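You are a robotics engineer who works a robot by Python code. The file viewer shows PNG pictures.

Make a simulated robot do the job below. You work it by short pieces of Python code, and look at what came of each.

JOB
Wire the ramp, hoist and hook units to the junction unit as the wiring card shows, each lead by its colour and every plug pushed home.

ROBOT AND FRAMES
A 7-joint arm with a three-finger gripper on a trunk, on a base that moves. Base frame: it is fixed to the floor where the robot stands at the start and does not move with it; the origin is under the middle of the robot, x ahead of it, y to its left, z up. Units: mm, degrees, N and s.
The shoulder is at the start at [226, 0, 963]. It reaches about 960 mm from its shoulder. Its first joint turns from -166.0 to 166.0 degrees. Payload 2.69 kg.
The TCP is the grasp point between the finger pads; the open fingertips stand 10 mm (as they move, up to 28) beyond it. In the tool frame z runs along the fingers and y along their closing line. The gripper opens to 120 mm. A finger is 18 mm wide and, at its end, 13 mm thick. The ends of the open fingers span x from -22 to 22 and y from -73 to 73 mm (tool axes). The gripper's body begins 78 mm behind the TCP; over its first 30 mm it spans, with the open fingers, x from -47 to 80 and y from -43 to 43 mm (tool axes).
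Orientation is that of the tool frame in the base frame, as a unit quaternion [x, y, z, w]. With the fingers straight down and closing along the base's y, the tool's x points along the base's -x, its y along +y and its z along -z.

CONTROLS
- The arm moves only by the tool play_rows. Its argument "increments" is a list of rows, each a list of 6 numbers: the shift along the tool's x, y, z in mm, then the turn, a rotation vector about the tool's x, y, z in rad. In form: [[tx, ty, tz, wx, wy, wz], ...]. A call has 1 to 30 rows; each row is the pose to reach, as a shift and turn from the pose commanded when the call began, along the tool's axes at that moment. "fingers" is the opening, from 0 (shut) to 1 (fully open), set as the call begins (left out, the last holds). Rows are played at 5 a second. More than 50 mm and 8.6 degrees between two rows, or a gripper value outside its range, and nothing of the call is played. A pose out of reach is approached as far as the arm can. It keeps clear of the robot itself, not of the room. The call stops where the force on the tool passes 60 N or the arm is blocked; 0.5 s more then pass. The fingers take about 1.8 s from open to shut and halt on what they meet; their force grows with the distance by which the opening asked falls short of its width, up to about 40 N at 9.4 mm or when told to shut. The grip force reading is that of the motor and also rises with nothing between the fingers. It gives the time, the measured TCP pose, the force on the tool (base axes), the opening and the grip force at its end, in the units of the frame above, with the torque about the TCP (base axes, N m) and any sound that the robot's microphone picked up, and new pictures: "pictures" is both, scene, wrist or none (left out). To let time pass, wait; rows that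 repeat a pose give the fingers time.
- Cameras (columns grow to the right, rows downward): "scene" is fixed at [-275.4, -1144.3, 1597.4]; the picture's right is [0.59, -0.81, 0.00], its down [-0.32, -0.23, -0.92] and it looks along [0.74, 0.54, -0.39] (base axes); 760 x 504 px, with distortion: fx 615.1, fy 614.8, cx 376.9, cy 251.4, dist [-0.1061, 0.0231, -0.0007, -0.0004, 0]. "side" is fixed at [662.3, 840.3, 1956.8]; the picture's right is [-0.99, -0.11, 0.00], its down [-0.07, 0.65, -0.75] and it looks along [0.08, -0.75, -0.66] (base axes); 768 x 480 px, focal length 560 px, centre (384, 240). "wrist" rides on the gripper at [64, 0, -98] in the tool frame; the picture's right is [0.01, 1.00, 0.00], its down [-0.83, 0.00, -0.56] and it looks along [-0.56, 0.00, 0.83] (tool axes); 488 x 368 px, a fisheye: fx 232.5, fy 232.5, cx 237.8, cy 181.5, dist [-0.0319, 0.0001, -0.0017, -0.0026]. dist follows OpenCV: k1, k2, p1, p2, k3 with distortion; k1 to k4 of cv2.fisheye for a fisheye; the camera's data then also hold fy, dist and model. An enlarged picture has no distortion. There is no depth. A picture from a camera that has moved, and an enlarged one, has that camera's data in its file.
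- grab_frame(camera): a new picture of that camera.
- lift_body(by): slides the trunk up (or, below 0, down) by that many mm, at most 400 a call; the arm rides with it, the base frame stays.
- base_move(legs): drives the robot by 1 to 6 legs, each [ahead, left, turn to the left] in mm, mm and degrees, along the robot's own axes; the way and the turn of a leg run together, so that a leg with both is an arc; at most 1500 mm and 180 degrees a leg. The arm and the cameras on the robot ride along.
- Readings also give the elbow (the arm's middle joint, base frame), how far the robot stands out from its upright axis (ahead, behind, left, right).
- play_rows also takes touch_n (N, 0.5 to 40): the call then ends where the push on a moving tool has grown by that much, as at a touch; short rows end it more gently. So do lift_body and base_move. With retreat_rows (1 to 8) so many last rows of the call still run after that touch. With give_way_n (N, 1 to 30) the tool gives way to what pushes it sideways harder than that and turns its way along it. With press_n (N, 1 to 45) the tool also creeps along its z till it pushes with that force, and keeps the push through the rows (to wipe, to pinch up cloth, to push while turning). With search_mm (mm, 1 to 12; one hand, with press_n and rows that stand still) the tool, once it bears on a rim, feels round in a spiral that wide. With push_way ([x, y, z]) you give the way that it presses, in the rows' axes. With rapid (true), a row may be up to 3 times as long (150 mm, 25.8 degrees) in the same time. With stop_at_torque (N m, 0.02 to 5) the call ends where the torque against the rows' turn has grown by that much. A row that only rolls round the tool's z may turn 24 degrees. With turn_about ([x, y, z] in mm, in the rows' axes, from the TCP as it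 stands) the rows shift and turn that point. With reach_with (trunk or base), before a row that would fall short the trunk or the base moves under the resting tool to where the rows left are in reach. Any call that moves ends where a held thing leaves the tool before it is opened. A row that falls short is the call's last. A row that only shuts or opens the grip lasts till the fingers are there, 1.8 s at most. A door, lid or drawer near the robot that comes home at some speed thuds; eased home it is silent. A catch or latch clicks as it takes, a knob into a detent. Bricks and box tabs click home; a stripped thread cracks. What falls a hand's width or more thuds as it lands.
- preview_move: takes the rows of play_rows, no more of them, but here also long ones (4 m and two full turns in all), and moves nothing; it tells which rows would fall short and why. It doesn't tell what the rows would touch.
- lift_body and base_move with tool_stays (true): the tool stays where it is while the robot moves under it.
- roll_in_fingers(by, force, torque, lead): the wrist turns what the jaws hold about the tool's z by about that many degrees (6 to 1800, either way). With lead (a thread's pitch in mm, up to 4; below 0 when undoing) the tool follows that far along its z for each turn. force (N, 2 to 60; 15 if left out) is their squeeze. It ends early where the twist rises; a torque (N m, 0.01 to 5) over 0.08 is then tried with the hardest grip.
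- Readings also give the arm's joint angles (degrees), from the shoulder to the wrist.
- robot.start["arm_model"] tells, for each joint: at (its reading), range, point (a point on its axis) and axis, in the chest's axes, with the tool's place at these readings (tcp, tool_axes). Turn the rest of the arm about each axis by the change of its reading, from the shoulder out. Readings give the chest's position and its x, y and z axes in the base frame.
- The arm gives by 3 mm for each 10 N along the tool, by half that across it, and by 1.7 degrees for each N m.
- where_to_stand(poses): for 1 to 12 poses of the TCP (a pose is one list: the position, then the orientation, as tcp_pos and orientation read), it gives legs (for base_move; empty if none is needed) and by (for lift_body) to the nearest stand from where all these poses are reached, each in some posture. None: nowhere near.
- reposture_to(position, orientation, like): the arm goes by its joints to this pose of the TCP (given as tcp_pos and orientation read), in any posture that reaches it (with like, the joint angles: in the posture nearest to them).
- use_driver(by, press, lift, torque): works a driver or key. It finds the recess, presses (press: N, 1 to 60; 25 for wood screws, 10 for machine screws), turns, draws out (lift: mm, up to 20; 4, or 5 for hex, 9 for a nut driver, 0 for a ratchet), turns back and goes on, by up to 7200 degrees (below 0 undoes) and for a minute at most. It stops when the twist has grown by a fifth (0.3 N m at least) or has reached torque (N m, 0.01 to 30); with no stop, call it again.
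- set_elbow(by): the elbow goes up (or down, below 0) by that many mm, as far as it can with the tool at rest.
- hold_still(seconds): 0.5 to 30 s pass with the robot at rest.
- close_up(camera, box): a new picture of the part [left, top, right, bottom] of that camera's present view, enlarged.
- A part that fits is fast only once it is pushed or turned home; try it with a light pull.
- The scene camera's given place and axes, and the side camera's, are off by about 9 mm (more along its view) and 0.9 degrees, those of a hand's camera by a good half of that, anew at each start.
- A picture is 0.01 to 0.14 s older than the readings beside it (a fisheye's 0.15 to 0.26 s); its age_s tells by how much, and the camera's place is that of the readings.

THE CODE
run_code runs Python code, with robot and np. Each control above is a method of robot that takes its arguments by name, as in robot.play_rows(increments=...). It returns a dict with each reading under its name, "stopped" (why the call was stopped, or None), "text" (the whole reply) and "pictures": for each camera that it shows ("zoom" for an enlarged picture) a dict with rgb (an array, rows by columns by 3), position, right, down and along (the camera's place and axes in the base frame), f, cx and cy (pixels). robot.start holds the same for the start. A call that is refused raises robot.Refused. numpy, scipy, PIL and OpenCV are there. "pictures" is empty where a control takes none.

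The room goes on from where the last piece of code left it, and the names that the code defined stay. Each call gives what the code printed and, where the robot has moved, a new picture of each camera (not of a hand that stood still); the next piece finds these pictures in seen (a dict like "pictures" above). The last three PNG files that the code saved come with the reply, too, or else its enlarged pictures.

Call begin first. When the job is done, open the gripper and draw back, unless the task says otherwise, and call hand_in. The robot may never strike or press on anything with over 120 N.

Request:
begin()

```text
The code runs in /workdir/runs/start0.
time: 0.0
tcp_pos: [430.1, 241.6, 999.0]
orientation: [0.002, 1.0, 0.0, 0.0]
ft_force: [-0.6, 0.4, 0.3]
wrist_torque: [0.01, 0.01, -0.01]
grip_width: 120.1
grasp_force: 0.0
joint angles: [17.4, 109.5, -53.5, 120.8, -52.9, 108.1, -63.9]
elbow: [554.1, -72.1, 1104.3]
trunk travel left (down, up): [-540.0, 73.0]
robot x, y, heading: [-0.6, -0.3, -0.1]
stands out: [628.0, 306.0, 323.0, 306.0]
chest position: [125.7, 0.7, 963.1]
chest axes: [[1.0, 0.0, 0.0], [0.0, 1.0, 0.0], [0.0, 0.0, 1.0]]
at 0 s; pictures: scene, wrist, side
```

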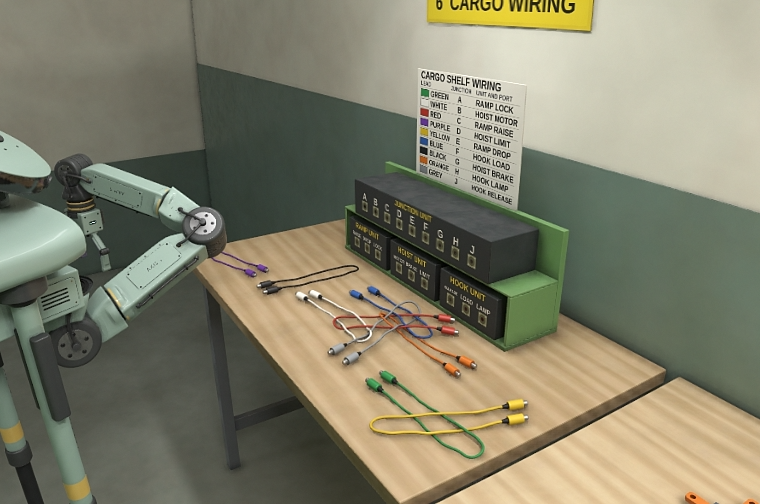

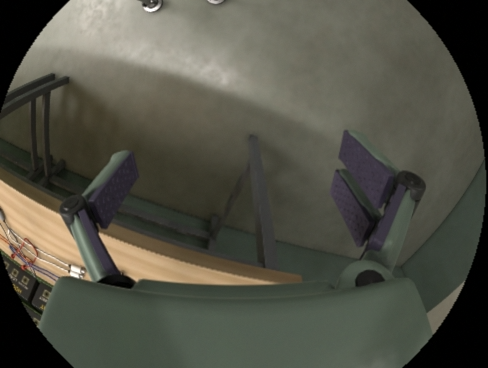

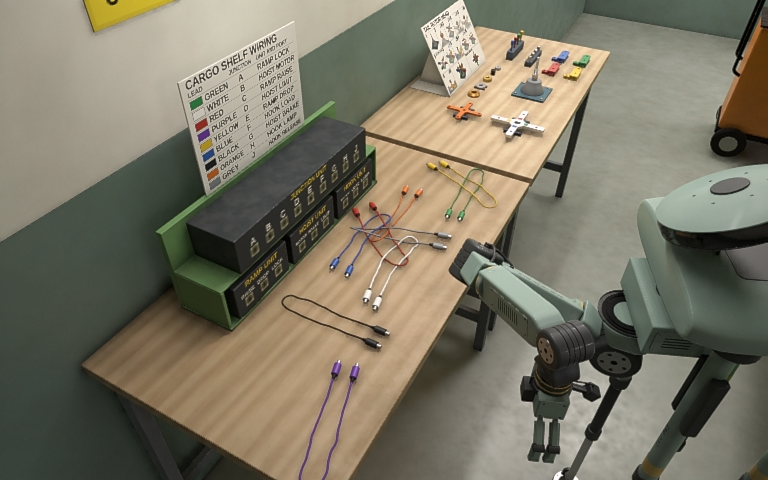

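```python
from PIL import Image
import cv2, time
print(robot.start.keys())
print(robot.start['arm_model'])
for k,v in robot.start['pictures'].items():
    print(k,{a:b for a,b in v.items() if a!='rgb'})
def save(p,name):
    Image.fromarray(p['rgb'] if isinstance(p,dict) else p).save(name)
r=robot.close_up(camera='scene',box=[400,60,560,220]); save(r['pictures']['zoom'],'a.png'); print(r['text']); print({a:b for a,b in r['pictures']['zoom'].items() if a!='rgb'})
r=robot.close_up(camera='scene',box=[335,170,535,350]); save(r['pictures']['zoom'],'b.png')
r=robot.close_up(camera='side',box=[190,110,400,330]); save(r['pictures']['zoom'],'c.png')
```

```text
dict_keys(['stopped', 'text', 'time', 'tcp_pos', 'orientation', 'ft_force', 'wrist_torque', 'grip_width', 'grasp_force', 'joint angles', 'elbow', 'trunk travel left (down, up)', 'robot x, y, heading', 'stands out', 'chest position', 'chest axes', 'pictures', 'arm_model'])
{'at': [17.39, 109.5, -53.52, 120.83, -52.87, 108.05, -63.91], 'range': [[-164.0, 164.0], [-66.0, 124.0], [-147.0, 147.0], [2.0, 147.0], [-164.0, 164.0], [-115.0, 115.0], [-172.0, 172.0]], 'point': [[100.0, 0.0, 100.0], [100.0, 0.0, 0.0], [197.2, -30.4, 36.0], [425.6, -72.3, 139.9], [405.7, 32.6, 195.9], [303.6, 241.7, 271.8], [303.6, 241.7, 201.8]], 'axis': [[0.0, 0.0, -1.0], [-0.2989, -0.9543, 0.0], [0.8996, -0.2817, 0.3338], [-0.4338, -0.4872, 0.7579], [-0.4174, 0.8542, 0.3102], [-0.8985, -0.439, -0.0001], [-0.0001, 0.0003, -1.0]], 'slides': [False, False, False, False, False, False, False], 'tcp': [303.6, 241.7, 36.4], 'tool_axes': [[-1.0, 0.0009, 0.0001], [0.0009, 1.0, 0.0003], [-0.0001, 0.0003, -1.0]]}
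scene {'position': array([ -275.4, -1144.3,  1597.4]), 'right': array([ 0.5877, -0.8091,  0.    ]), 'down': array([-0.3155, -0.2292, -0.9208]), 'along': array([ 0.745 ,  0.5412, -0.39  ]), 'f': 615.1, 'cx': 376.9, 'cy': 251.4, 'fy': 614.8, 'dist': array([-0.1061,  0.0231, -0.0007, -0.0004,  0.    ]), 'model': 'radial', 'age_s': 0.05}
wrist {'position': array([ 365.6,  242.1, 1098. ]), 'right': array([-0.0027,  1.    ,  0.0011]), 'down': array([0.8309, 0.0017, 0.5565]), 'along': array([ 0.5565,  0.0024, -0.8309]), 'f': 232.5, 'cx': 237.8, 'cy': 181.5, 'fy': 232.5, 'dist': array([-0.0319,  0.0001, -0.0017, -0.0026]), 'model': 'fisheye', 'age_s': 0.179}
side {'position': array([ 662.3,  840.3, 1956.8]), 'right': array([-0.994 , -0.1093,  0.    ]), 'down': array([-0.072 ,  0.6548, -0.7524]), 'along': array([ 0.0822, -0.7479, -0.6587]), 'f': 560.0, 'cx': 384.0, 'cy': 240.0, 'age_s': 0.026}
3.08 times; it has an f, cx and cy of its own
{'position': array([ -275.4, -1144.3,  1597.4]), 'right': array([ 0.5877, -0.8091,  0.    ]), 'down': array([-0.3155, -0.2292, -0.9208]), 'along': array([ 0.745 ,  0.5412, -0.39  ]), 'f': 1895.4, 'cx': 56.4, 'cy': 601.4, 'age_s': 0.05}
at 0 s; pictures: a.png, b.png, c.png
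```

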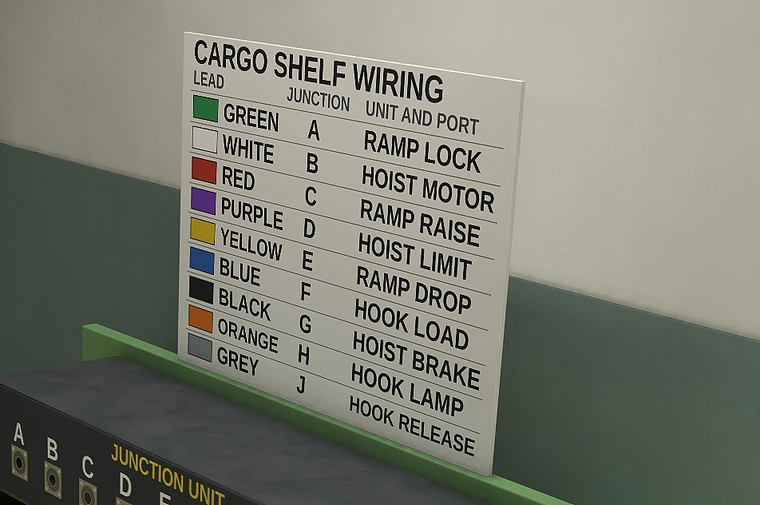

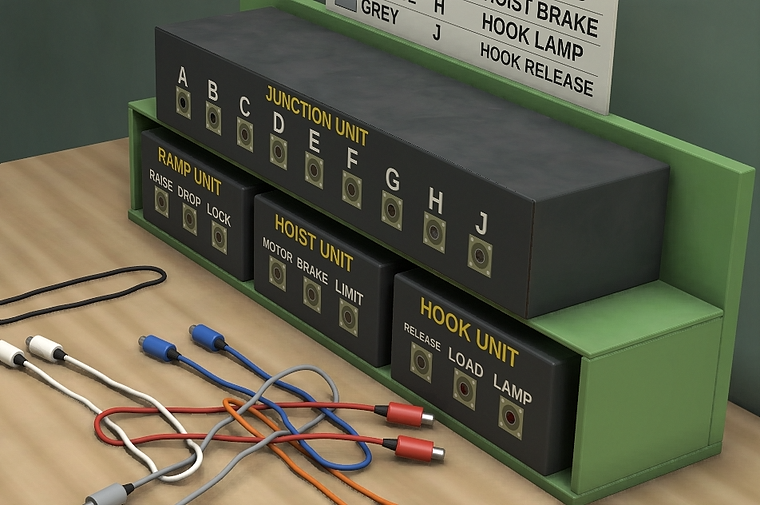

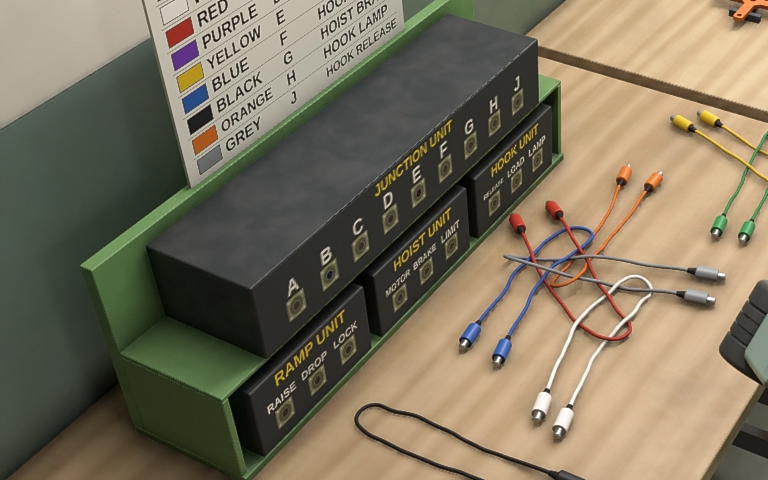

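```python
Z={}
def zoom(cam,box,name):
    r=robot.close_up(camera=cam,box=box); p=r['pictures']['zoom']; save(p,name+'.png'); Z[name]=p; return p
zoom('scene',[285,275,485,395],'a')
zoom('side',[315,175,465,320],'b')
zoom('scene',[435,265,515,335],'c')
```

```text
at 0 s; pictures: a.png, b.png, c.png
```

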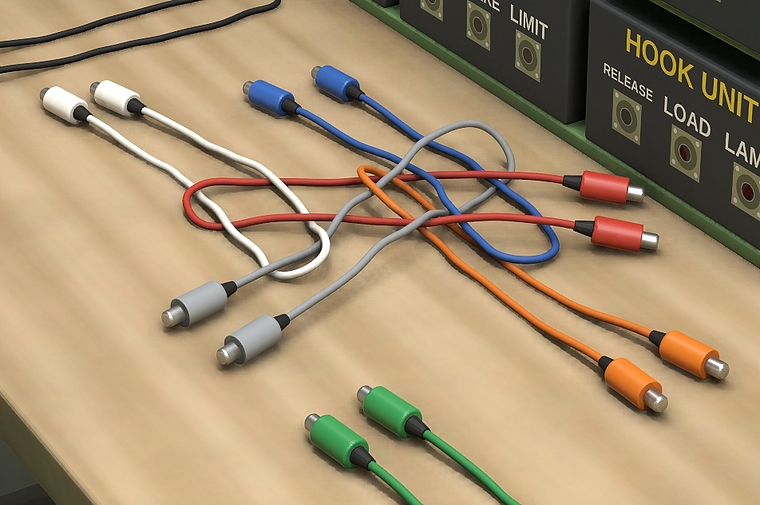

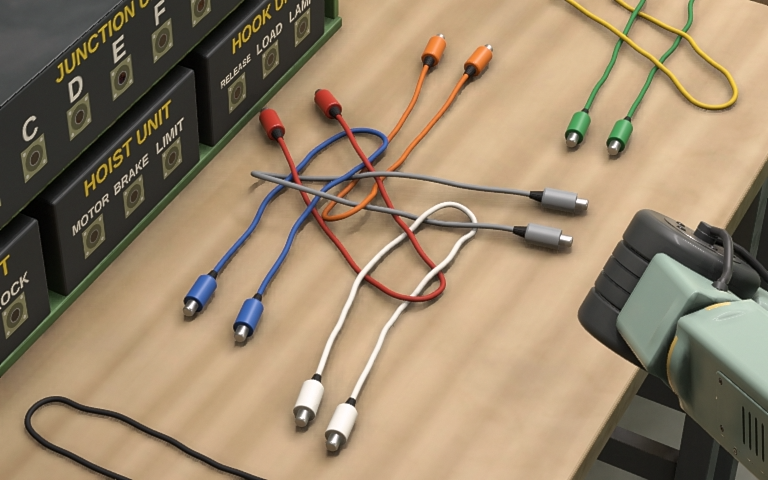

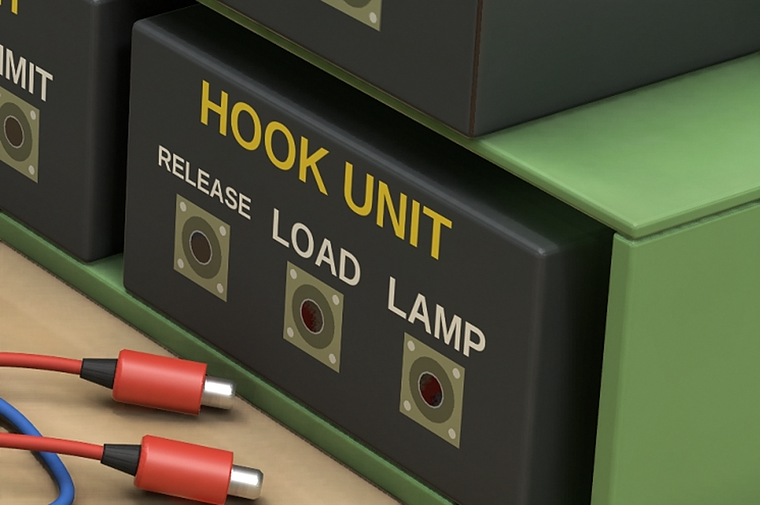

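```python
from scipy.spatial.transform import Rotation as Rot
from scipy.optimize import least_squares
np.set_printoptions(precision=2,suppress=True,linewidth=160)
def Rc(p):
    M=np.array([p['right'],p['down'],p['along']],float).T
    U,S,Vt=np.linalg.svd(M); return U@Vt
def normpts(p,uv):
    uv=np.atleast_2d(np.array(uv,float))
    K=np.array([[p['f'],0,p['cx']],[0,p.get('fy',p['f']),p['cy']],[0,0,1]])
    m=p.get('model')
    if m=='fisheye':
        xd=(uv[:,0]-K[0,2])/K[0,0]; yd=(uv[:,1]-K[1,2])/K[1,1]
        td=np.hypot(xd,yd); t=td.copy(); k=p['dist']
        for i in range(30):
            t=td/(1+k[0]*t**2+k[1]*t**4+k[2]*t**6+k[3]*t**8)
        s=np.sin(t)/np.maximum(td,1e-9)
        return np.c_[xd*s,yd*s,np.cos(t)]
    if m=='radial':
        n=cv2.undistortPoints(uv.reshape(-1,1,2),K,np.array(p['dist'],float)).reshape(-1,2)
    else:
        n=np.c_[(uv[:,0]-K[0,2])/K[0,0],(uv[:,1]-K[1,2])/K[1,1]]
    d=np.c_[n,np.ones(len(n))]; return d/np.linalg.norm(d,axis=1)[:,None]
def ray(p,uv):
    d=normpts(p,uv)@Rc(p).T
    return np.array(p['position'],float),(d[0] if np.ndim(uv)==1 else d)
def proj(p,X):
    one=np.ndim(X)==1
    c=(np.atleast_2d(np.array(X,float))-p['position'])@Rc(p)
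    m=p.get('model'); fy=p.get('fy',p['f'])
    if m=='fisheye':
        r=np.hypot(c[:,0],c[:,1]); t=np.arctan2(r,c[:,2]); k=p['dist']
        td=t*(1+k[0]*t**2+k[1]*t**4+k[2]*t**6+k[3]*t**8)
        x=c[:,0]/np.maximum(r,1e-9)*td; y=c[:,1]/np.maximum(r,1e-9)*td
    else:
        x=c[:,0]/c[:,2]; y=c[:,1]/c[:,2]
        if m=='radial':
            k=p['dist']; r2=x*x+y*y; g=1+k[0]*r2+k[1]*r2**2+k[4]*r2**3
            x,y=x*g+2*k[2]*x*y+k[3]*(r2+2*x*x), y*g+k[2]*(r2+2*y*y)+2*k[3]*x*y
    o=np.c_[x*p['f']+p['cx'],y*fy+p['cy']]
    return o[0] if one else o
def tri(*obs):
    A=np.zeros((3,3));b=np.zeros(3);rs=[]
    for p,uv in obs:
        o,d=ray(p,uv); M=np.eye(3)-np.outer(d,d); A+=M; b+=M@o; rs.append((o,M))
    X=np.linalg.solve(A,b)
    return X,np.array([np.linalg.norm(M@(X-o)) for o,M in rs])
def onz(p,uv,z):
    o,d=ray(p,uv); return o+d*(z-o[2])/d[2]
def onplane(p,uv,P,n):
    o,d=ray(p,uv); return o+d*((P-o)@n)/(d@n)
sc=zoom('scene',[335,170,535,350],'sb'); sd=zoom('side',[190,110,400,330],'sc')
S1={'A':(183,102),'B':(213,118),'C':(245,134),'D':(279,152),'E':(314,170),'F':(352,189),'G':(392,210),'H':(434,232),'J':(480,256),
'raise':(162,201),'drop':(190,218),'lock':(219,238),'motor':(277,273),'brake':(312,295),'limit':(348,316),'release':(421,362),'load':(464,389),'lamp':(511,417)}
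S2={'A':(296,305),'B':(329,275),'C':(361,246),'D':(390,219),'E':(418,194),'F':(445,169),'G':(470,145),'H':(494,122),'J':(517,101),
'raise':(285,411),'drop':(317,379),'lock':(348,348),'motor':(400,297),'brake':(427,270),'limit':(451,245),'release':(494,202),'load':(516,180),'lamp':(538,158)}
S0={}
for k in S1:
    X,e=tri((sc,S1[k]),(sd,S2[k])); S0[k]=X; print(k,X,e)
a=Z['a'];b=Z['b']
for k,u,v in [('w1',(65,105),(340,425)),('w2',(115,97),(309,400)),('b1',(270,97),(248,318)),('b2',(336,84),(200,292)),('r1',(603,187),(272,123)),('r2',(617,233),(327,102)),('o1',(688,355),(433,50)),('o2',(632,383),(478,61)),('gy1',(200,303),(543,236)),('gy2',(253,339),(558,200)),('g1',(337,440),(620,135)),('g2',(390,411),(577,127))]:
    print(k,*tri((a,u),(b,v)))
s0=robot.start['pictures']['scene']; d0=robot.start['pictures']['side']
print(tri((s0,(665,370)),(d0,(362,127))))
for uv in [(82,365),(352,479),(530,184)]: print(onz(d0,uv,750))
for uv in [(195,265),(410,503),(665,370)]: print(onz(s0,uv,750))
```

```text
A [1079.53 -126.2  1031.46] [11.4 11.4]
B [1056.83 -181.11 1031.22] [10.97 10.97]
C [1033.42 -236.62 1031.92] [10.16 10.16]
D [1011.37 -291.81 1031.48] [9.88 9.88]
E [ 988.7  -345.91 1031.57] [9.05 9.05]
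F [ 965.6  -401.39 1032.39] [8.47 8.47]
G [ 943.   -456.74 1032.86] [8.62 8.62]
H [ 920.04 -511.75 1033.76] [8.83 8.83]
J [ 897.41 -567.22 1033.56] [8.31 8.31]
raise [1099.27  -82.25  902.88] [11.83 11.83]
drop [1076.61 -136.98  903.36] [11.26 11.26]
lock [1052.87 -192.79  902.91] [11.73 11.73]
motor [1011.07 -292.53  903.82] [10.15 10.15]
brake [ 987.58 -348.8   904.07] [9.84 9.84]
limit [ 965.95 -402.54  905.15] [9.38 9.38]
release [ 924.25 -503.96  904.9 ] [8.81 8.81]
load [ 901.36 -558.94  905.08] [8.52 8.52]
lamp [ 877.41 -615.14  906.58] [7.85 7.85]
w1 [ 782.41 -140.61  862.2 ] [9.69 9.69]
w2 [ 810.04 -162.67  863.96] [9.84 9.84]
b1 [ 873.81 -249.88  863.93] [9.4 9.4]
b2 [ 918.6  -275.1   864.27] [10.32 10.32]
r1 [ 892.32 -507.03  868.09] [8.81 8.81]
r2 [ 845.02 -544.37  868.73] [8.45 8.45]
o1 [ 752.16 -643.78  866.06] [7.62 7.62]
o2 [ 707.3  -632.    865.96] [6.6 6.6]
gy1 [ 632.95 -382.69  864.05] [7.42 7.42]
gy2 [ 621.14 -432.2   864.25] [7.73 7.73]
g1 [ 567.04 -531.17  865.84] [6.82 6.82]
g2 [ 607.05 -538.33  865.55] [7.42 7.42]
(array([  947.08, -1012.86,   878.35]), array([5.81, 5.81]))
[1541.42   47.9   750.  ]
[795.68 271.04 750.  ]
[ 311.24 -900.92  750.  ]
[885.63 460.26 750.  ]
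[ 431.38 -705.19  750.  ]
[1152.84 -987.82  750.  ]
at 0 s; pictures: sb.png, sc.png
```

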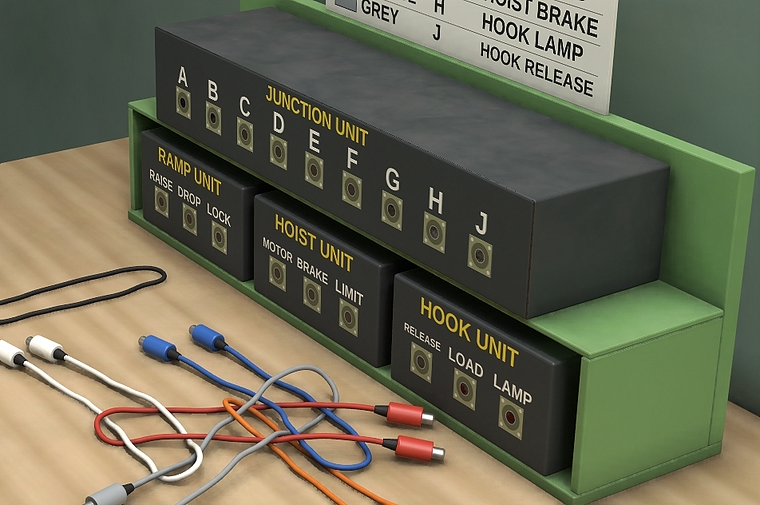

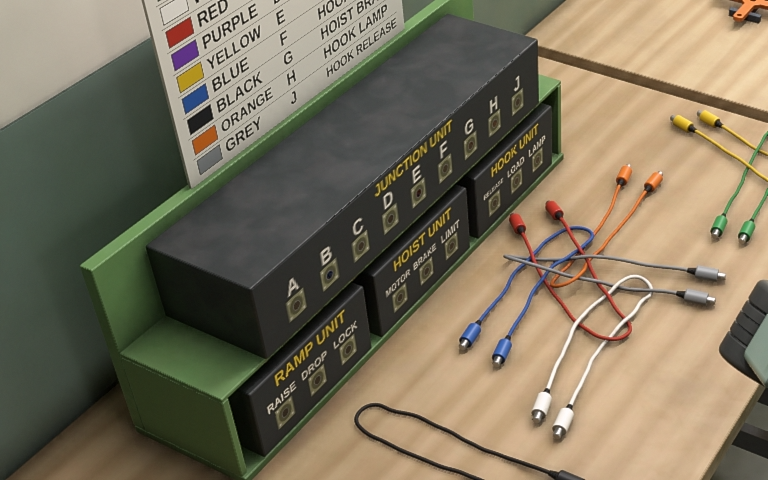

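```python
yaw0=np.radians(-22.4)
N=np.array([np.cos(yaw0),np.sin(yaw0),0]); T=np.array([-np.sin(yaw0),np.cos(yaw0),0]); UP=np.array([0,0,1.])
O=np.array([988.7,-345.9,0])
def toP(X): X=np.array(X,float)-O; return np.stack([X@N,X@T,X[...,2]],-1)
def toW(a,b,z): return O+a*N+b*T+z*UP
for uv in [(82,365),(352,479),(530,184),(362,127)]: print('side',toP(onz(d0,uv,855)))
for uv in [(195,265),(410,503),(665,370)]: print('scene',toP(onz(s0,uv,855)))
print('robot',toP([0,0,0]))
for n,uv in [('pu',(336,368)),('pu',(355,372)),('bk',(380,330)),('bk',(372,343)),('y',(432,166)),('y',(444,164)),('g',(449,213)),('g',(461,215)),('gy',(442,236)),('w',(368,296))]: print(n,toP(onz(d0,uv,865)))
zoom('side',[490,310,630,470],'a')
zoom('scene',[40,140,160,280],'b')
zoom('wrist',[40,100,440,330],'c')
```

```text
side [263.96 609.31 855.  ]
side [-443.16  538.2   855.  ]
side [-444.34 -619.59  855.  ]
side [ 244.46 -675.06  855.  ]
scene [-459.74  467.42  855.  ]
scene [-438.59 -628.23  855.  ]
scene [ 240.14 -616.3   855.  ]
robot [-1045.91   -56.96     0.  ]
pu [-275.42  332.37  865.  ]
pu [-320.32  320.62  865.  ]
bk [-310.6   182.75  865.  ]
bk [-313.19  227.81  865.  ]
y [-114.33 -545.69  865.  ]
y [-145.91 -577.24  865.  ]
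g [-272.45 -332.16  865.  ]
g [-309.33 -340.91  865.  ]
gy [-298.59 -220.77  865.  ]
w [-226.5   96.7  865. ]
at 0 s; pictures: a.png, b.png, c.png
```

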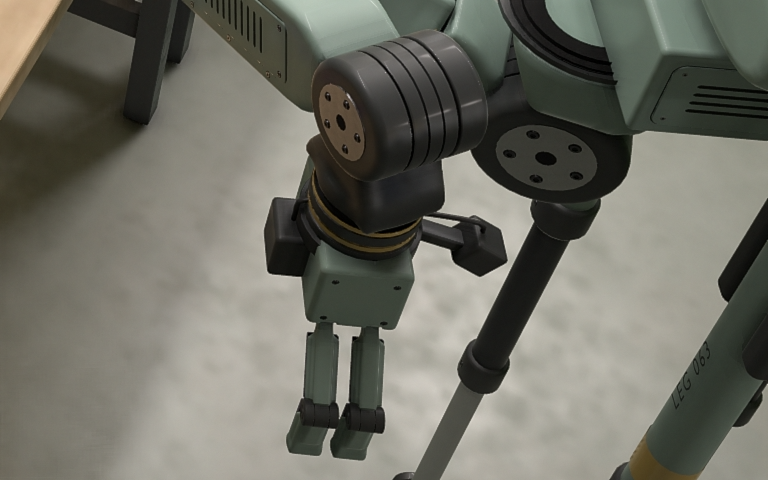

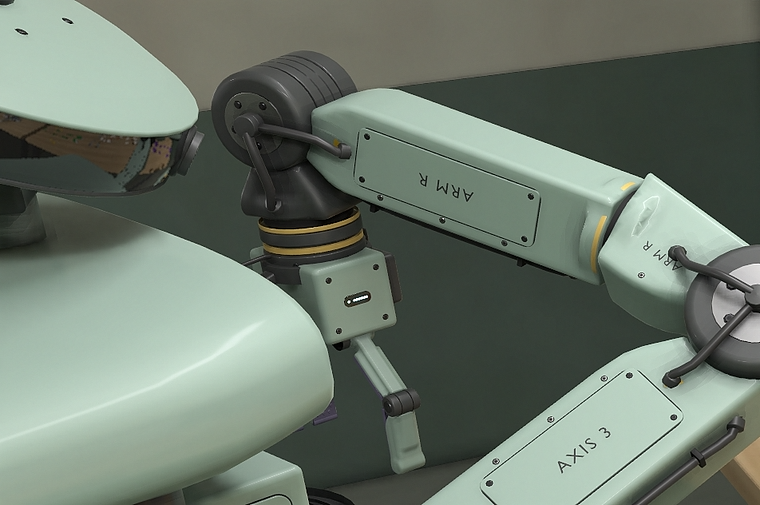

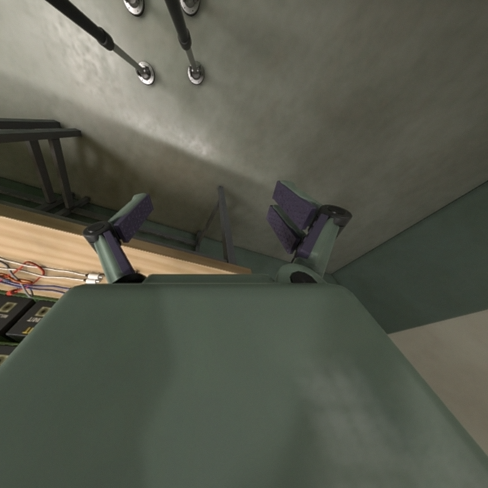

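```python
st={'r':robot.start}
def upd(r):
    if 'tcp_pos' in r: st['r']=r
    return r
def pose():
    r=st['r']; return np.array(r['tcp_pos'],float),Rot.from_quat(r['orientation']).as_matrix()
def brief(r=None):
    r=r or st['r']
    p=np.array(r['tcp_pos'],float); R=Rot.from_quat(r['orientation']).as_matrix()
    F=np.array(r['ft_force'],float)
    print('t',r['time'],'P',toP(p),'F(n,t,z)',np.array([F@N,F@T,F[2]]),'w',r['grip_width'],'gf',r['grasp_force'],'stop',r['stopped'],'J',np.round(r['joint angles']),'elb',np.round(toP(r['elbow'])), {k:v for k,v in r.items() if 'sound' in k or 'heard' in k})
def Rtool(yaw_deg,tilt_deg):
    # yaw: heading (relative to panel normal, +left) of tool -x ; tilt: fingers lean toward that heading
    y=yaw0+np.radians(yaw_deg); t=np.radians(tilt_deg)
    h=np.array([np.cos(y),np.sin(y),0]); l=np.array([-np.sin(y),np.cos(y),0])
    z=h*np.sin(t)-UP*np.cos(t); x=np.cross(l,z)
    return np.c_[x,l,z]
def rows_to(p0,R0,way,step=40,astep=7.5):
    rows=[];pc,Rc_=p0,R0
    for p1,R1 in way:
        rv=Rot.from_matrix(Rc_.T@R1).as_rotvec()
        n=max(1,int(np.ceil(np.linalg.norm(p1-pc)/step)),int(np.ceil(np.degrees(np.linalg.norm(rv))/astep)))
        for i in range(1,n+1):
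            s=i/n; p=pc+(p1-pc)*s; R=Rc_@Rot.from_rotvec(rv*s).as_matrix()
            rows.append((p,R))
        pc,Rc_=p1,R1
    return rows
def rel(p0,R0,ps):
    return [[float(v) for v in np.r_[R0.T@(p-p0),Rot.from_matrix(R0.T@R).as_rotvec()]] for p,R in ps]
def go(way,step=35,astep=7,hold=1,**kw):
    if isinstance(way,tuple): way=[way]
    p0,R0=pose()
    way=[(np.array(p,float),R) for p,R in way]
    ps=rows_to(p0,R0,way,step,astep); ps+= [ps[-1]]*hold
    while ps:
        p0,R0=pose(); ch=ps[:20] if len(ps)>22 else ps; ps=ps[len(ch):]
        r=upd(robot.play_rows(increments=rel(p0,R0,ch),**kw))
        if r['stopped']: print('STOPPED',r['stopped']); return r
    p,R=pose(); e=np.linalg.norm(p-way[-1][0]); ea=np.degrees(np.linalg.norm(Rot.from_matrix(R.T@way[-1][1]).as_rotvec()))
    if e>3 or ea>1.5: print('OFF by',round(e,1),'mm',round(ea,1),'deg'); 
    return r
def prev(way):
    if isinstance(way,tuple): way=[way]
    p0,R0=pose(); r=robot.preview_move(increments=rel(p0,R0,way)); print(r['text']); return r
r=upd(robot.lift_body(by=50)); brief()
r=upd(robot.base_move(legs=[[0,0,-22.3],[190,57,0]])); brief(); print(r['text'])
```

```text
t 1.2 P [-740.05  329.88 1048.9 ] F(n,t,z) [-0.28 -0.11  0.2 ] w 120.1 gf 0.0 stop None J [ 17. 110. -54. 121. -53. 108. -64.] elb [-507.   84. 1155.] {}
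t 4.2 P [-428.4   241.36 1049.7 ] F(n,t,z) [-0.29 -0.34 -0.2 ] w 120.1 gf 0.0 stop None J [ 17. 110. -54. 121. -53. 108. -64.] elb [-305.  -70. 1155.] {}
time: 4.2
tcp_pos: [684.6, 40.5, 1049.7]
orientation: [0.194, 0.981, 0.001, 0.0]
ft_force: [-0.4, -0.2, -0.2]
wrist_torque: [-0.03, 0.01, -0.01]
grip_width: 120.1
grasp_force: 0.0
joint angles: [17.4, 109.5, -53.5, 120.8, -52.9, 108.0, -64.0]
elbow: [680.2, -294.8, 1154.9]
trunk travel left (down, up): [-590.0, 23.0]
robot x, y, heading: [195.7, -21.7, -22.7]
stands out: [628.0, 306.0, 323.0, 306.0]
chest position: [312.3, -68.3, 1012.2]
chest axes: [[0.9246, -0.381, -0.0002], [0.381, 0.9246, -0.0001], [0.0002, 0.0, 1.0]]
at 4 s; pictures: scene, wrist, side
```

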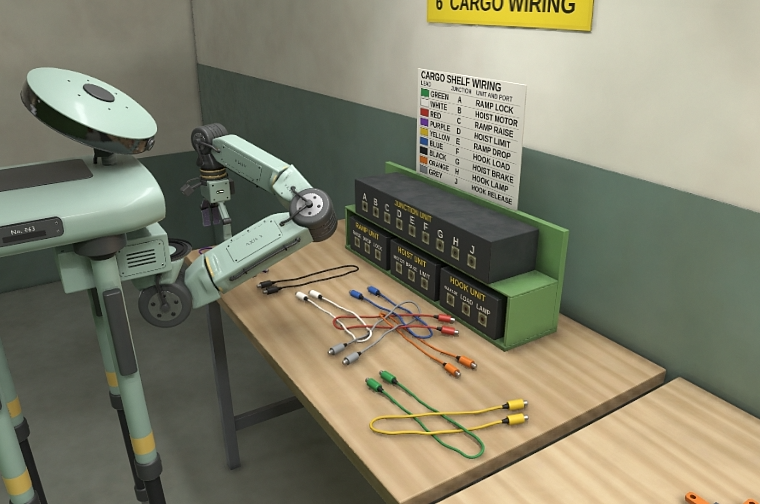

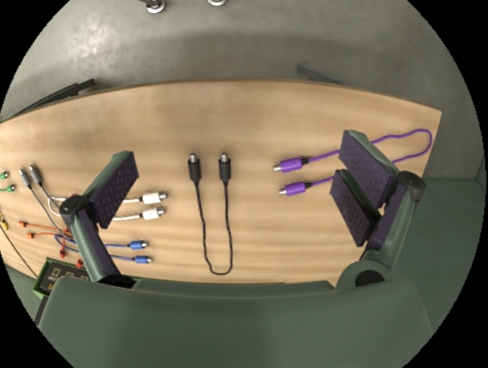

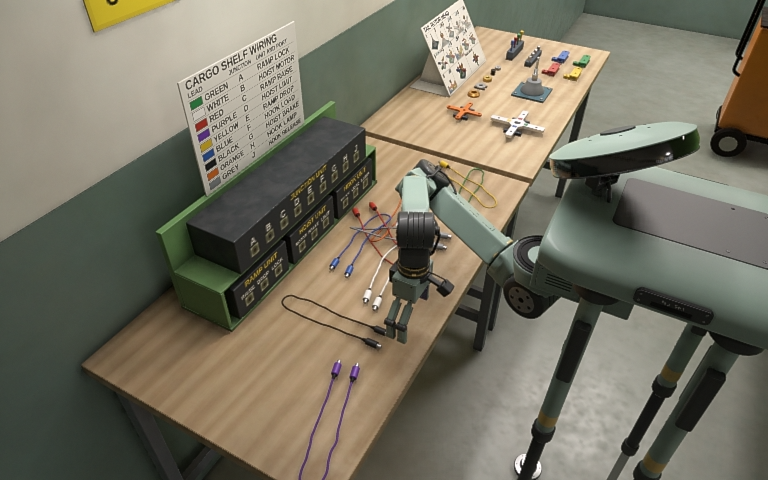

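```python
prev((toW(-200,60,1020),Rtool(0,30)))
go((toW(-200,60,1020),Rtool(0,30))); brief()
w=robot.grab_frame(camera='wrist')['pictures']['wrist']; print({a:b for a,b in w.items() if a!='rgb'})
z=zoom('wrist',[150,130,330,280],'a'); print({a:b for a,b in z.items() if a!='rgb'},z['rgb'].shape)
print(pose())
```

```text
every row is in reach
t 6.6 P [-198.84   60.71 1021.  ] F(n,t,z) [-0.1  0.5  0.2] w 120.1 gf 0.0 stop None J [  57.  104.  -60.  127.  -89.   96. -107.] elb [-413. -273. 1118.] {}
{'position': array([ 730.1, -175. , 1072.8]), 'right': array([ 0.38,  0.93, -0.  ]), 'down': array([ 0.41, -0.16,  0.9 ]), 'along': array([ 0.83, -0.34, -0.44]), 'f': 232.5, 'cx': 237.8, 'cy': 181.5, 'fy': 232.5, 'dist': array([-0.03,  0.  , -0.  , -0.  ]), 'model': 'fisheye', 'age_s': 0.185}
{'position': array([ 730.1, -175. , 1072.8]), 'right': array([ 0.38,  0.93, -0.  ]), 'down': array([ 0.41, -0.16,  0.9 ]), 'along': array([ 0.83, -0.34, -0.44]), 'f': 551.8, 'cx': 237.2, 'cy': 176.1, 'age_s': 0.185} (488, 488, 3)
(array([ 828., -214., 1021.]), array([[-0.8 ,  0.38,  0.46],
       [ 0.33,  0.93, -0.19],
       [-0.5 , -0.  , -0.86]]))
at 7 s; pictures: scene, wrist, side, a.png
```

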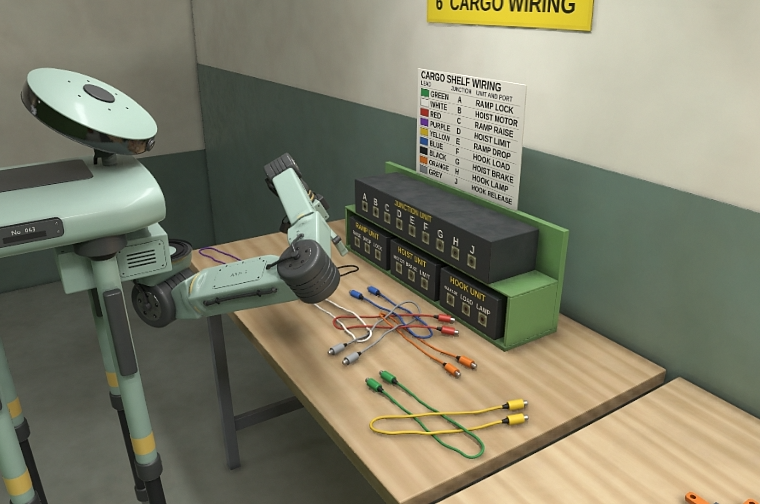

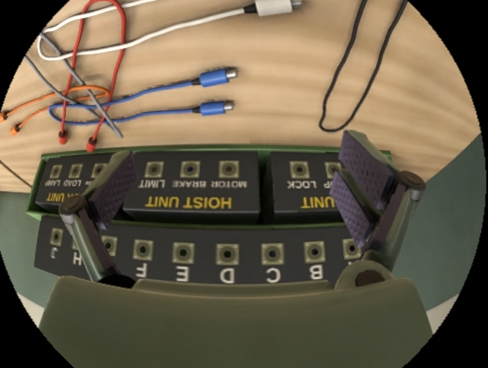

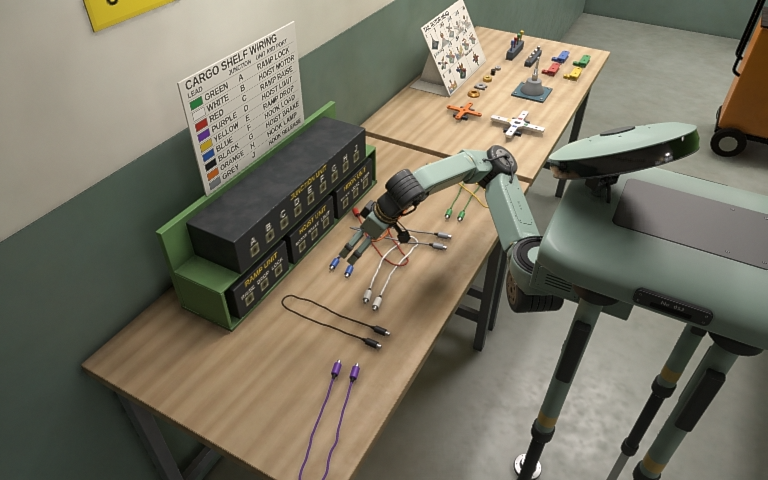

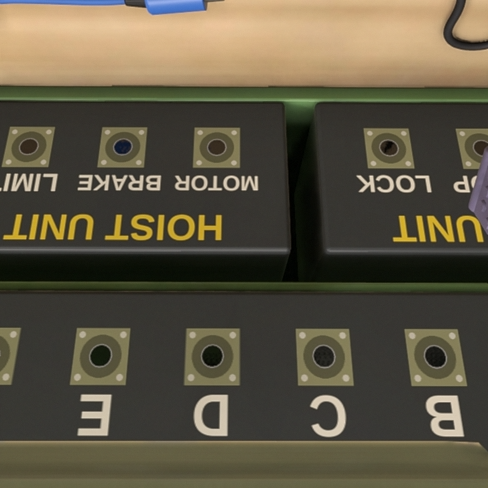

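```python
def wframe():
    return robot.grab_frame(camera='wrist')['pictures']['wrist']
def zoom_at(w,X,half,cam='wrist'):
    u,v=proj(w,X); H,W=w['rgb'].shape[:2]
    box=[int(max(0,u-half)),int(max(0,v-half)),int(min(W,u+half)),int(min(H,v+half))]
    return robot.close_up(camera=cam,box=box)['pictures']['zoom']
def rectify(p,C,ex,ey,half,ppm,halfy=None):
    halfy=halfy or half
    gx=(np.arange(int(2*half*ppm))+0.5)/ppm-half; gy=(np.arange(int(2*halfy*ppm))+0.5)/ppm-halfy
    XX,YY=np.meshgrid(gx,gy); P=C+XX[...,None]*ex+YY[...,None]*ey
    uv=proj(p,P.reshape(-1,3)).reshape(XX.shape+(2,)).astype(np.float32)
    return cv2.remap(p['rgb'],uv[...,0],uv[...,1],cv2.INTER_LINEAR)
t0=time.time()
ims=[]
for k in ['D','E','motor','lock']:
    z=zoom_at(w,S0[k],40); print(k,{a:b for a,b in z.items() if a!='rgb'})
    ims.append(rectify(z,S0[k],-T,-UP,35,6))
print(time.time()-t0)
save(np.vstack([np.hstack(ims[:2]),np.hstack(ims[2:])]),'a.png'); save(z,'b.png')
```

```text
D {'position': array([ 730.1, -175. , 1072.8]), 'right': array([ 0.38,  0.93, -0.  ]), 'down': array([ 0.41, -0.16,  0.9 ]), 'along': array([ 0.83, -0.34, -0.44]), 'f': 1221.7, 'cx': 254.6, 'cy': -183.0, 'age_s': 0.185}
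E {'position': array([ 730.1, -175. , 1072.8]), 'right': array([ 0.38,  0.93, -0.  ]), 'down': array([ 0.41, -0.16,  0.9 ]), 'along': array([ 0.83, -0.34, -0.44]), 'f': 1153.6, 'cx': 511.6, 'cy': -162.6, 'age_s': 0.185}
motor {'position': array([ 730.1, -175. , 1072.8]), 'right': array([ 0.38,  0.93, -0.  ]), 'down': array([ 0.41, -0.16,  0.9 ]), 'along': array([ 0.83, -0.34, -0.44]), 'f': 1375.9, 'cx': 255.2, 'cy': 321.3, 'age_s': 0.185}
lock {'position': array([ 730.1, -175. , 1072.8]), 'right': array([ 0.38,  0.93, -0.  ]), 'down': array([ 0.41, -0.16,  0.9 ]), 'along': array([ 0.83, -0.34, -0.44]), 'f': 1236.3, 'cx': -150.9, 'cy': 312.7, 'age_s': 0.185}
2.214144229888916
at 7 s; pictures: a.png, b.png
```

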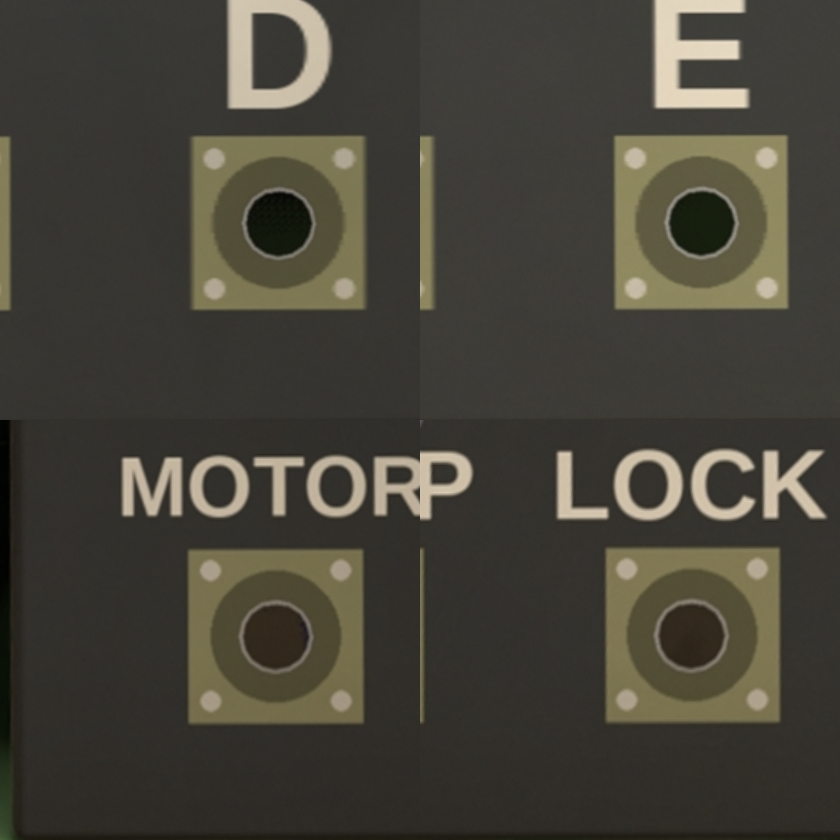

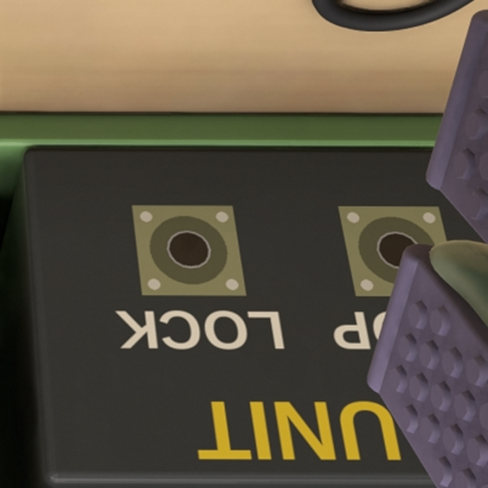

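```python
PPM=6
def mk_tmpl(s=1.0):
    n=int(38*PPM); g=((np.arange(n*3)+0.5)/(3*PPM)-19)/s; X,Y=np.meshgrid(g,g); r=np.hypot(X,Y)
    t=np.full(X.shape,52.); t[(abs(X)<14.5)&(abs(Y)<14.5)]=125; t[r<11]=82; t[r<6.1]=130; t[r<5.6]=30
    t[np.hypot(abs(X)-10.9,abs(Y)-10.9)<1.8]=180
    return cv2.GaussianBlur(cv2.resize(t.astype(np.float32),(n,n),interpolation=cv2.INTER_AREA),(0,0),1)
TM=[mk_tmpl(s) for s in (0.94,0.97,1,1.03,1.06)]
def find_sock(z,C,half=38):
    im=rectify(z,C,-T,-UP,half,PPM); g=im.astype(np.float32)[...,:2].mean(2)
    best=None
    for tm in TM:
        m=cv2.matchTemplate(g,tm,cv2.TM_CCOEFF_NORMED); _,mx,_,(x,y)=cv2.minMaxLoc(m)
        if best is None or mx>best[0]: best=(mx,x,y,m,tm)
    mx,x,y,m,tm=best
    if not(0<x<m.shape[1]-1 and 0<y<m.shape[0]-1): return None,0
    dx=0.5*(m[y,x-1]-m[y,x+1])/(m[y,x-1]-2*m[y,x]+m[y,x+1]); dy=0.5*(m[y-1,x]-m[y+1,x])/(m[y-1,x]-2*m[y,x]+m[y+1,x])
    cx=(x+dx+tm.shape[1]/2)/PPM-half; cy=(y+dy+tm.shape[0]/2)/PPM-half
    return C-T*cx-UP*cy,mx
OBS=[]; VIEWS=[]
SG={k:v-T*11-UP*2 for k,v in S0.items()}
def survey():
    w=wframe(); p,R=pose(); vi=len(VIEWS); VIEWS.append((p,R,np.array(w['position'],float),Rc(w))); got=[]
    for k,C in SG.items():
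        u,v=proj(w,C); d=np.linalg.norm(C-w['position'])
        if np.hypot(u-238,v-181)>175 or v>275 or v<20 or d>400: continue
        z=zoom_at(w,C,max(30,232*36/d))
        X,mx=find_sock(z,C)
        if mx>0.88:
            dc=Rc(w).T@(X-w['position']); OBS.append((vi,k,dc/np.linalg.norm(dc))); got.append((k,round(mx,2)))
    print(vi,got)
survey()
for a,b,z_,yw,tl in [(-130,60,990,0,30),(-120,0,960,0,15),(-140,-20,1000,35,35),(-140,100,1000,-35,35),(-130,30,1080,0,45)]:
    go((toW(a,b,z_),Rtool(yw,tl))); brief(); survey()
```

```text
0 [('B', 0.99), ('C', 0.99), ('D', 0.98), ('E', 0.98), ('F', 0.98), ('lock', 0.98), ('motor', 0.98), ('brake', 0.99), ('limit', 0.98)]
t 7.8 P [-130.41   58.95  989.8 ] F(n,t,z) [ 0.95  0.07 -0.2 ] w 120.1 gf 0.1 stop None J [  53.  102.  -68.  119.  -96.   91. -113.] elb [-393. -259. 1105.] {}
1 [('lock', 0.98), ('motor', 0.98), ('brake', 0.98), ('release', 0.97)]
t 8.9 P [-121.01    0.74  959.4 ] F(n,t,z) [-0.88 -1.01 -0.1 ] w 120.1 gf 0.1 stop None J [  55.  100.  -71.  107.  -87.   96. -126.] elb [-403. -267. 1084.] {}
2 [('motor', 0.98), ('brake', 0.98), ('limit', 0.99)]
t 10.7 P [-140.95  -19.91  998.2 ] F(n,t,z) [-0.28  0.42  0.9 ] w 120.1 gf 0.1 stop None J [  68.   88.  -59.  118.  -87.   84. -165.] elb [-471. -325. 1015.] {}
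3 [('A', 0.97), ('B', 0.97), ('C', 0.98), ('D', 0.98), ('E', 0.97), ('lock', 0.97), ('motor', 0.98), ('brake', 0.97), ('limit', 0.98)]
t 13.1 P [-140.03   99.88 1000.4 ] F(n,t,z) [ 0.14 -1.13  0.7 ] w 120.1 gf 0.0 stop None J [ 36. 111. -76. 113. -98. 108. -71.] elb [-344. -171. 1154.] {}
4 [('C', 0.97), ('D', 0.98), ('E', 0.98), ('F', 0.98), ('G', 0.98), ('drop', 0.98), ('motor', 0.98), ('brake', 0.98), ('limit', 0.98)]
t 14.9 P [-127.71   28.27 1080.8 ] F(n,t,z) [-0.14 -1.25  0.2 ] w 120.1 gf 0.0 stop None J [  59.  104.  -58.  123. -102.   90. -115.] elb [-430. -285. 1122.] {}
5 [('C', 0.97), ('D', 0.97), ('E', 0.97), ('F', 0.97), ('H', 0.97), ('drop', 0.98), ('lock', 0.97), ('motor', 0.98), ('brake', 0.97), ('limit', 0.97), ('release', 0.97)]
at 15 s; pictures: scene, wrist, side, 100_zoom.png, 101_zoom.png, 102_zoom.png
```

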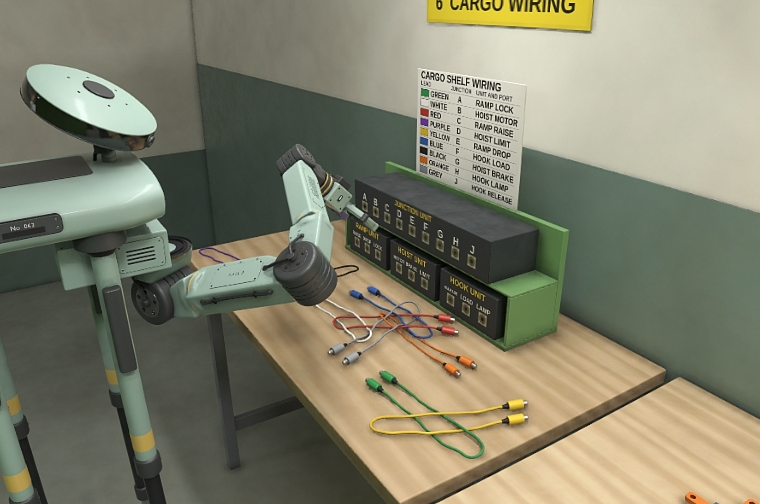

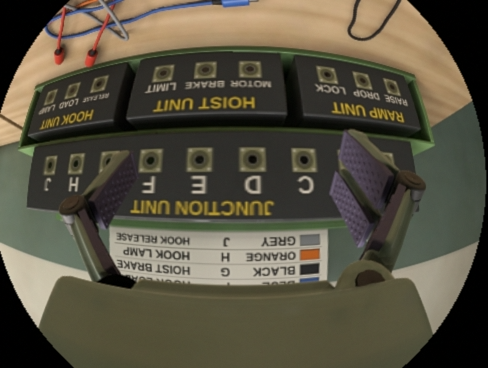

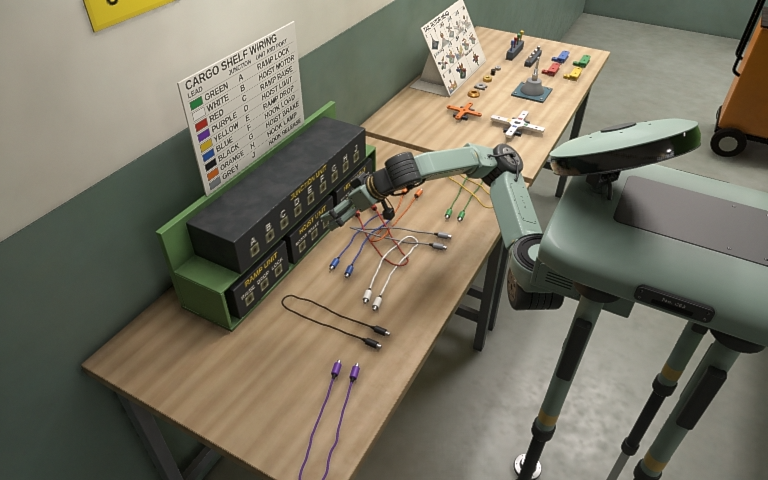

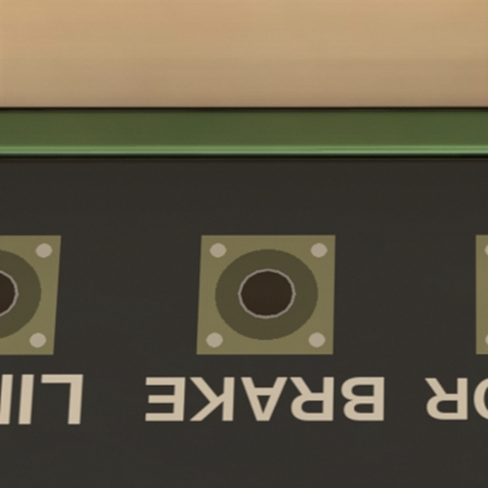

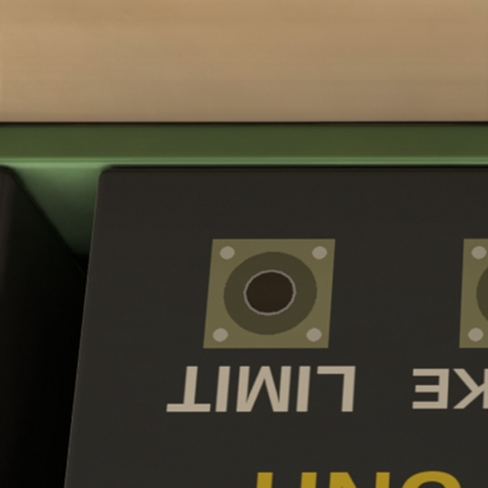

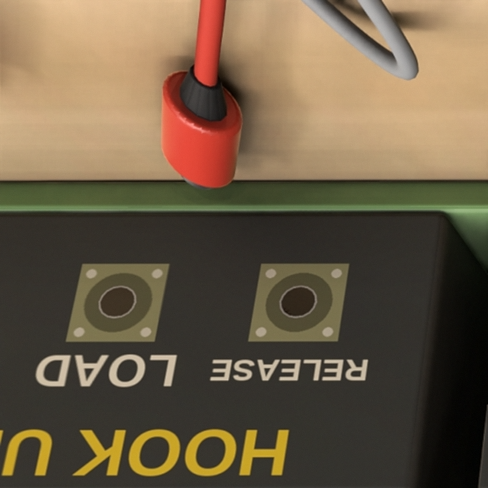

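```python
r=upd(robot.set_elbow(by=80)); brief()
for a,b,z_,yw,tl in [(-130,220,1040,0,38),(-120,260,970,0,20),(-140,160,1000,30,35),(-140,-120,1020,-25,35),(-130,-220,1040,0,38),(-120,-250,970,0,20),(-140,-250,1010,25,35)]:
    go((toW(a,b,z_),Rtool(yw,tl))); brief(); survey()
```

```text
t 15.9 P [-129.5    29.47 1081.3 ] F(n,t,z) [-1.21  0.04 -0.3 ] w 120.1 gf 0.1 stop None J [  68.  118.  -64.  123.  -94.   74. -112.] elb [-483. -275. 1203.] {}
t 17.8 P [-130.39  219.26 1039.  ] F(n,t,z) [0.32 0.02 0.4 ] w 120.1 gf 0.0 stop None J [  29.  110.  -72.  111. -102.   95.  -98.] elb [-324. -131. 1154.] {}
6 [('A', 0.98), ('B', 0.98), ('C', 0.98), ('raise', 0.98), ('drop', 0.97), ('lock', 0.97), ('motor', 0.97), ('brake', 0.97)]
t 18.9 P [-119.61  260.8   970.  ] F(n,t,z) [-0.79  0.86 -0.4 ] w 120.1 gf 0.0 stop None J [  19.  105.  -77.   96.  -94.   97. -103.] elb [-290.  -83. 1118.] {}
7 [('raise', 0.98), ('drop', 0.98), ('lock', 0.97)]
t 20.4 P [-139.94  159.51 1000.9 ] F(n,t,z) [-0.23 -0.75  0.  ] w 120.1 gf 0.0 stop None J [  46.   96.  -65.  120.  -97.   83. -135.] elb [-359. -234. 1067.] {}
8 [('A', 0.97), ('B', 0.97), ('raise', 0.98), ('drop', 0.98), ('lock', 0.97), ('motor', 0.97)]
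t 22.7 P [-139.36 -120.07 1017.7 ] F(n,t,z) [0.72 0.08 0.1 ] w 120.1 gf 0.0 stop None J [  71.  100.  -65.  120. -102.   97. -108.] elb [-490. -323. 1102.] {}
9 [('G', 0.98), ('H', 0.98), ('J', 0.98), ('brake', 0.98), ('limit', 0.98), ('release', 0.97), ('load', 0.98), ('lamp', 0.97)]
t 24.1 P [-131.03 -218.74 1041.4 ] F(n,t,z) [0.37 0.15 0.2 ] w 120.1 gf 0.0 stop None J [  83.   91.  -58.  111.  -95.   86. -152.] elb [-561. -353. 1047.] {}
10 [('G', 0.98), ('H', 0.98), ('J', 0.98), ('brake', 0.97), ('limit', 0.98), ('release', 0.98), ('load', 0.99), ('lamp', 0.98)]
t 25.4 P [-119.04 -251.76  970.6 ] F(n,t,z) [ 0.19 -0.46 -1.  ] w 120.1 gf 0.1 stop None J [  77.   93.  -67.   97.  -91.   94. -160.] elb [-524. -343. 1050.] {}
11 [('release', 0.98), ('load', 0.99), ('lamp', 0.98)]
OFF by 23.6 mm 15.3 deg
t 26.2 P [-129.42 -248.9   988.9 ] F(n,t,z) [-0.31 -0.56  0.3 ] w 120.1 gf 0.1 stop None J [  81.   90.  -62.  100.  -88.   90. -172.] elb [-544. -350. 1032.] {}
12 [('release', 0.97), ('load', 0.98), ('lamp', 0.96)]
at 26 s; pictures: scene, wrist, side, 169_zoom.png, 170_zoom.png, 171_zoom.png
```

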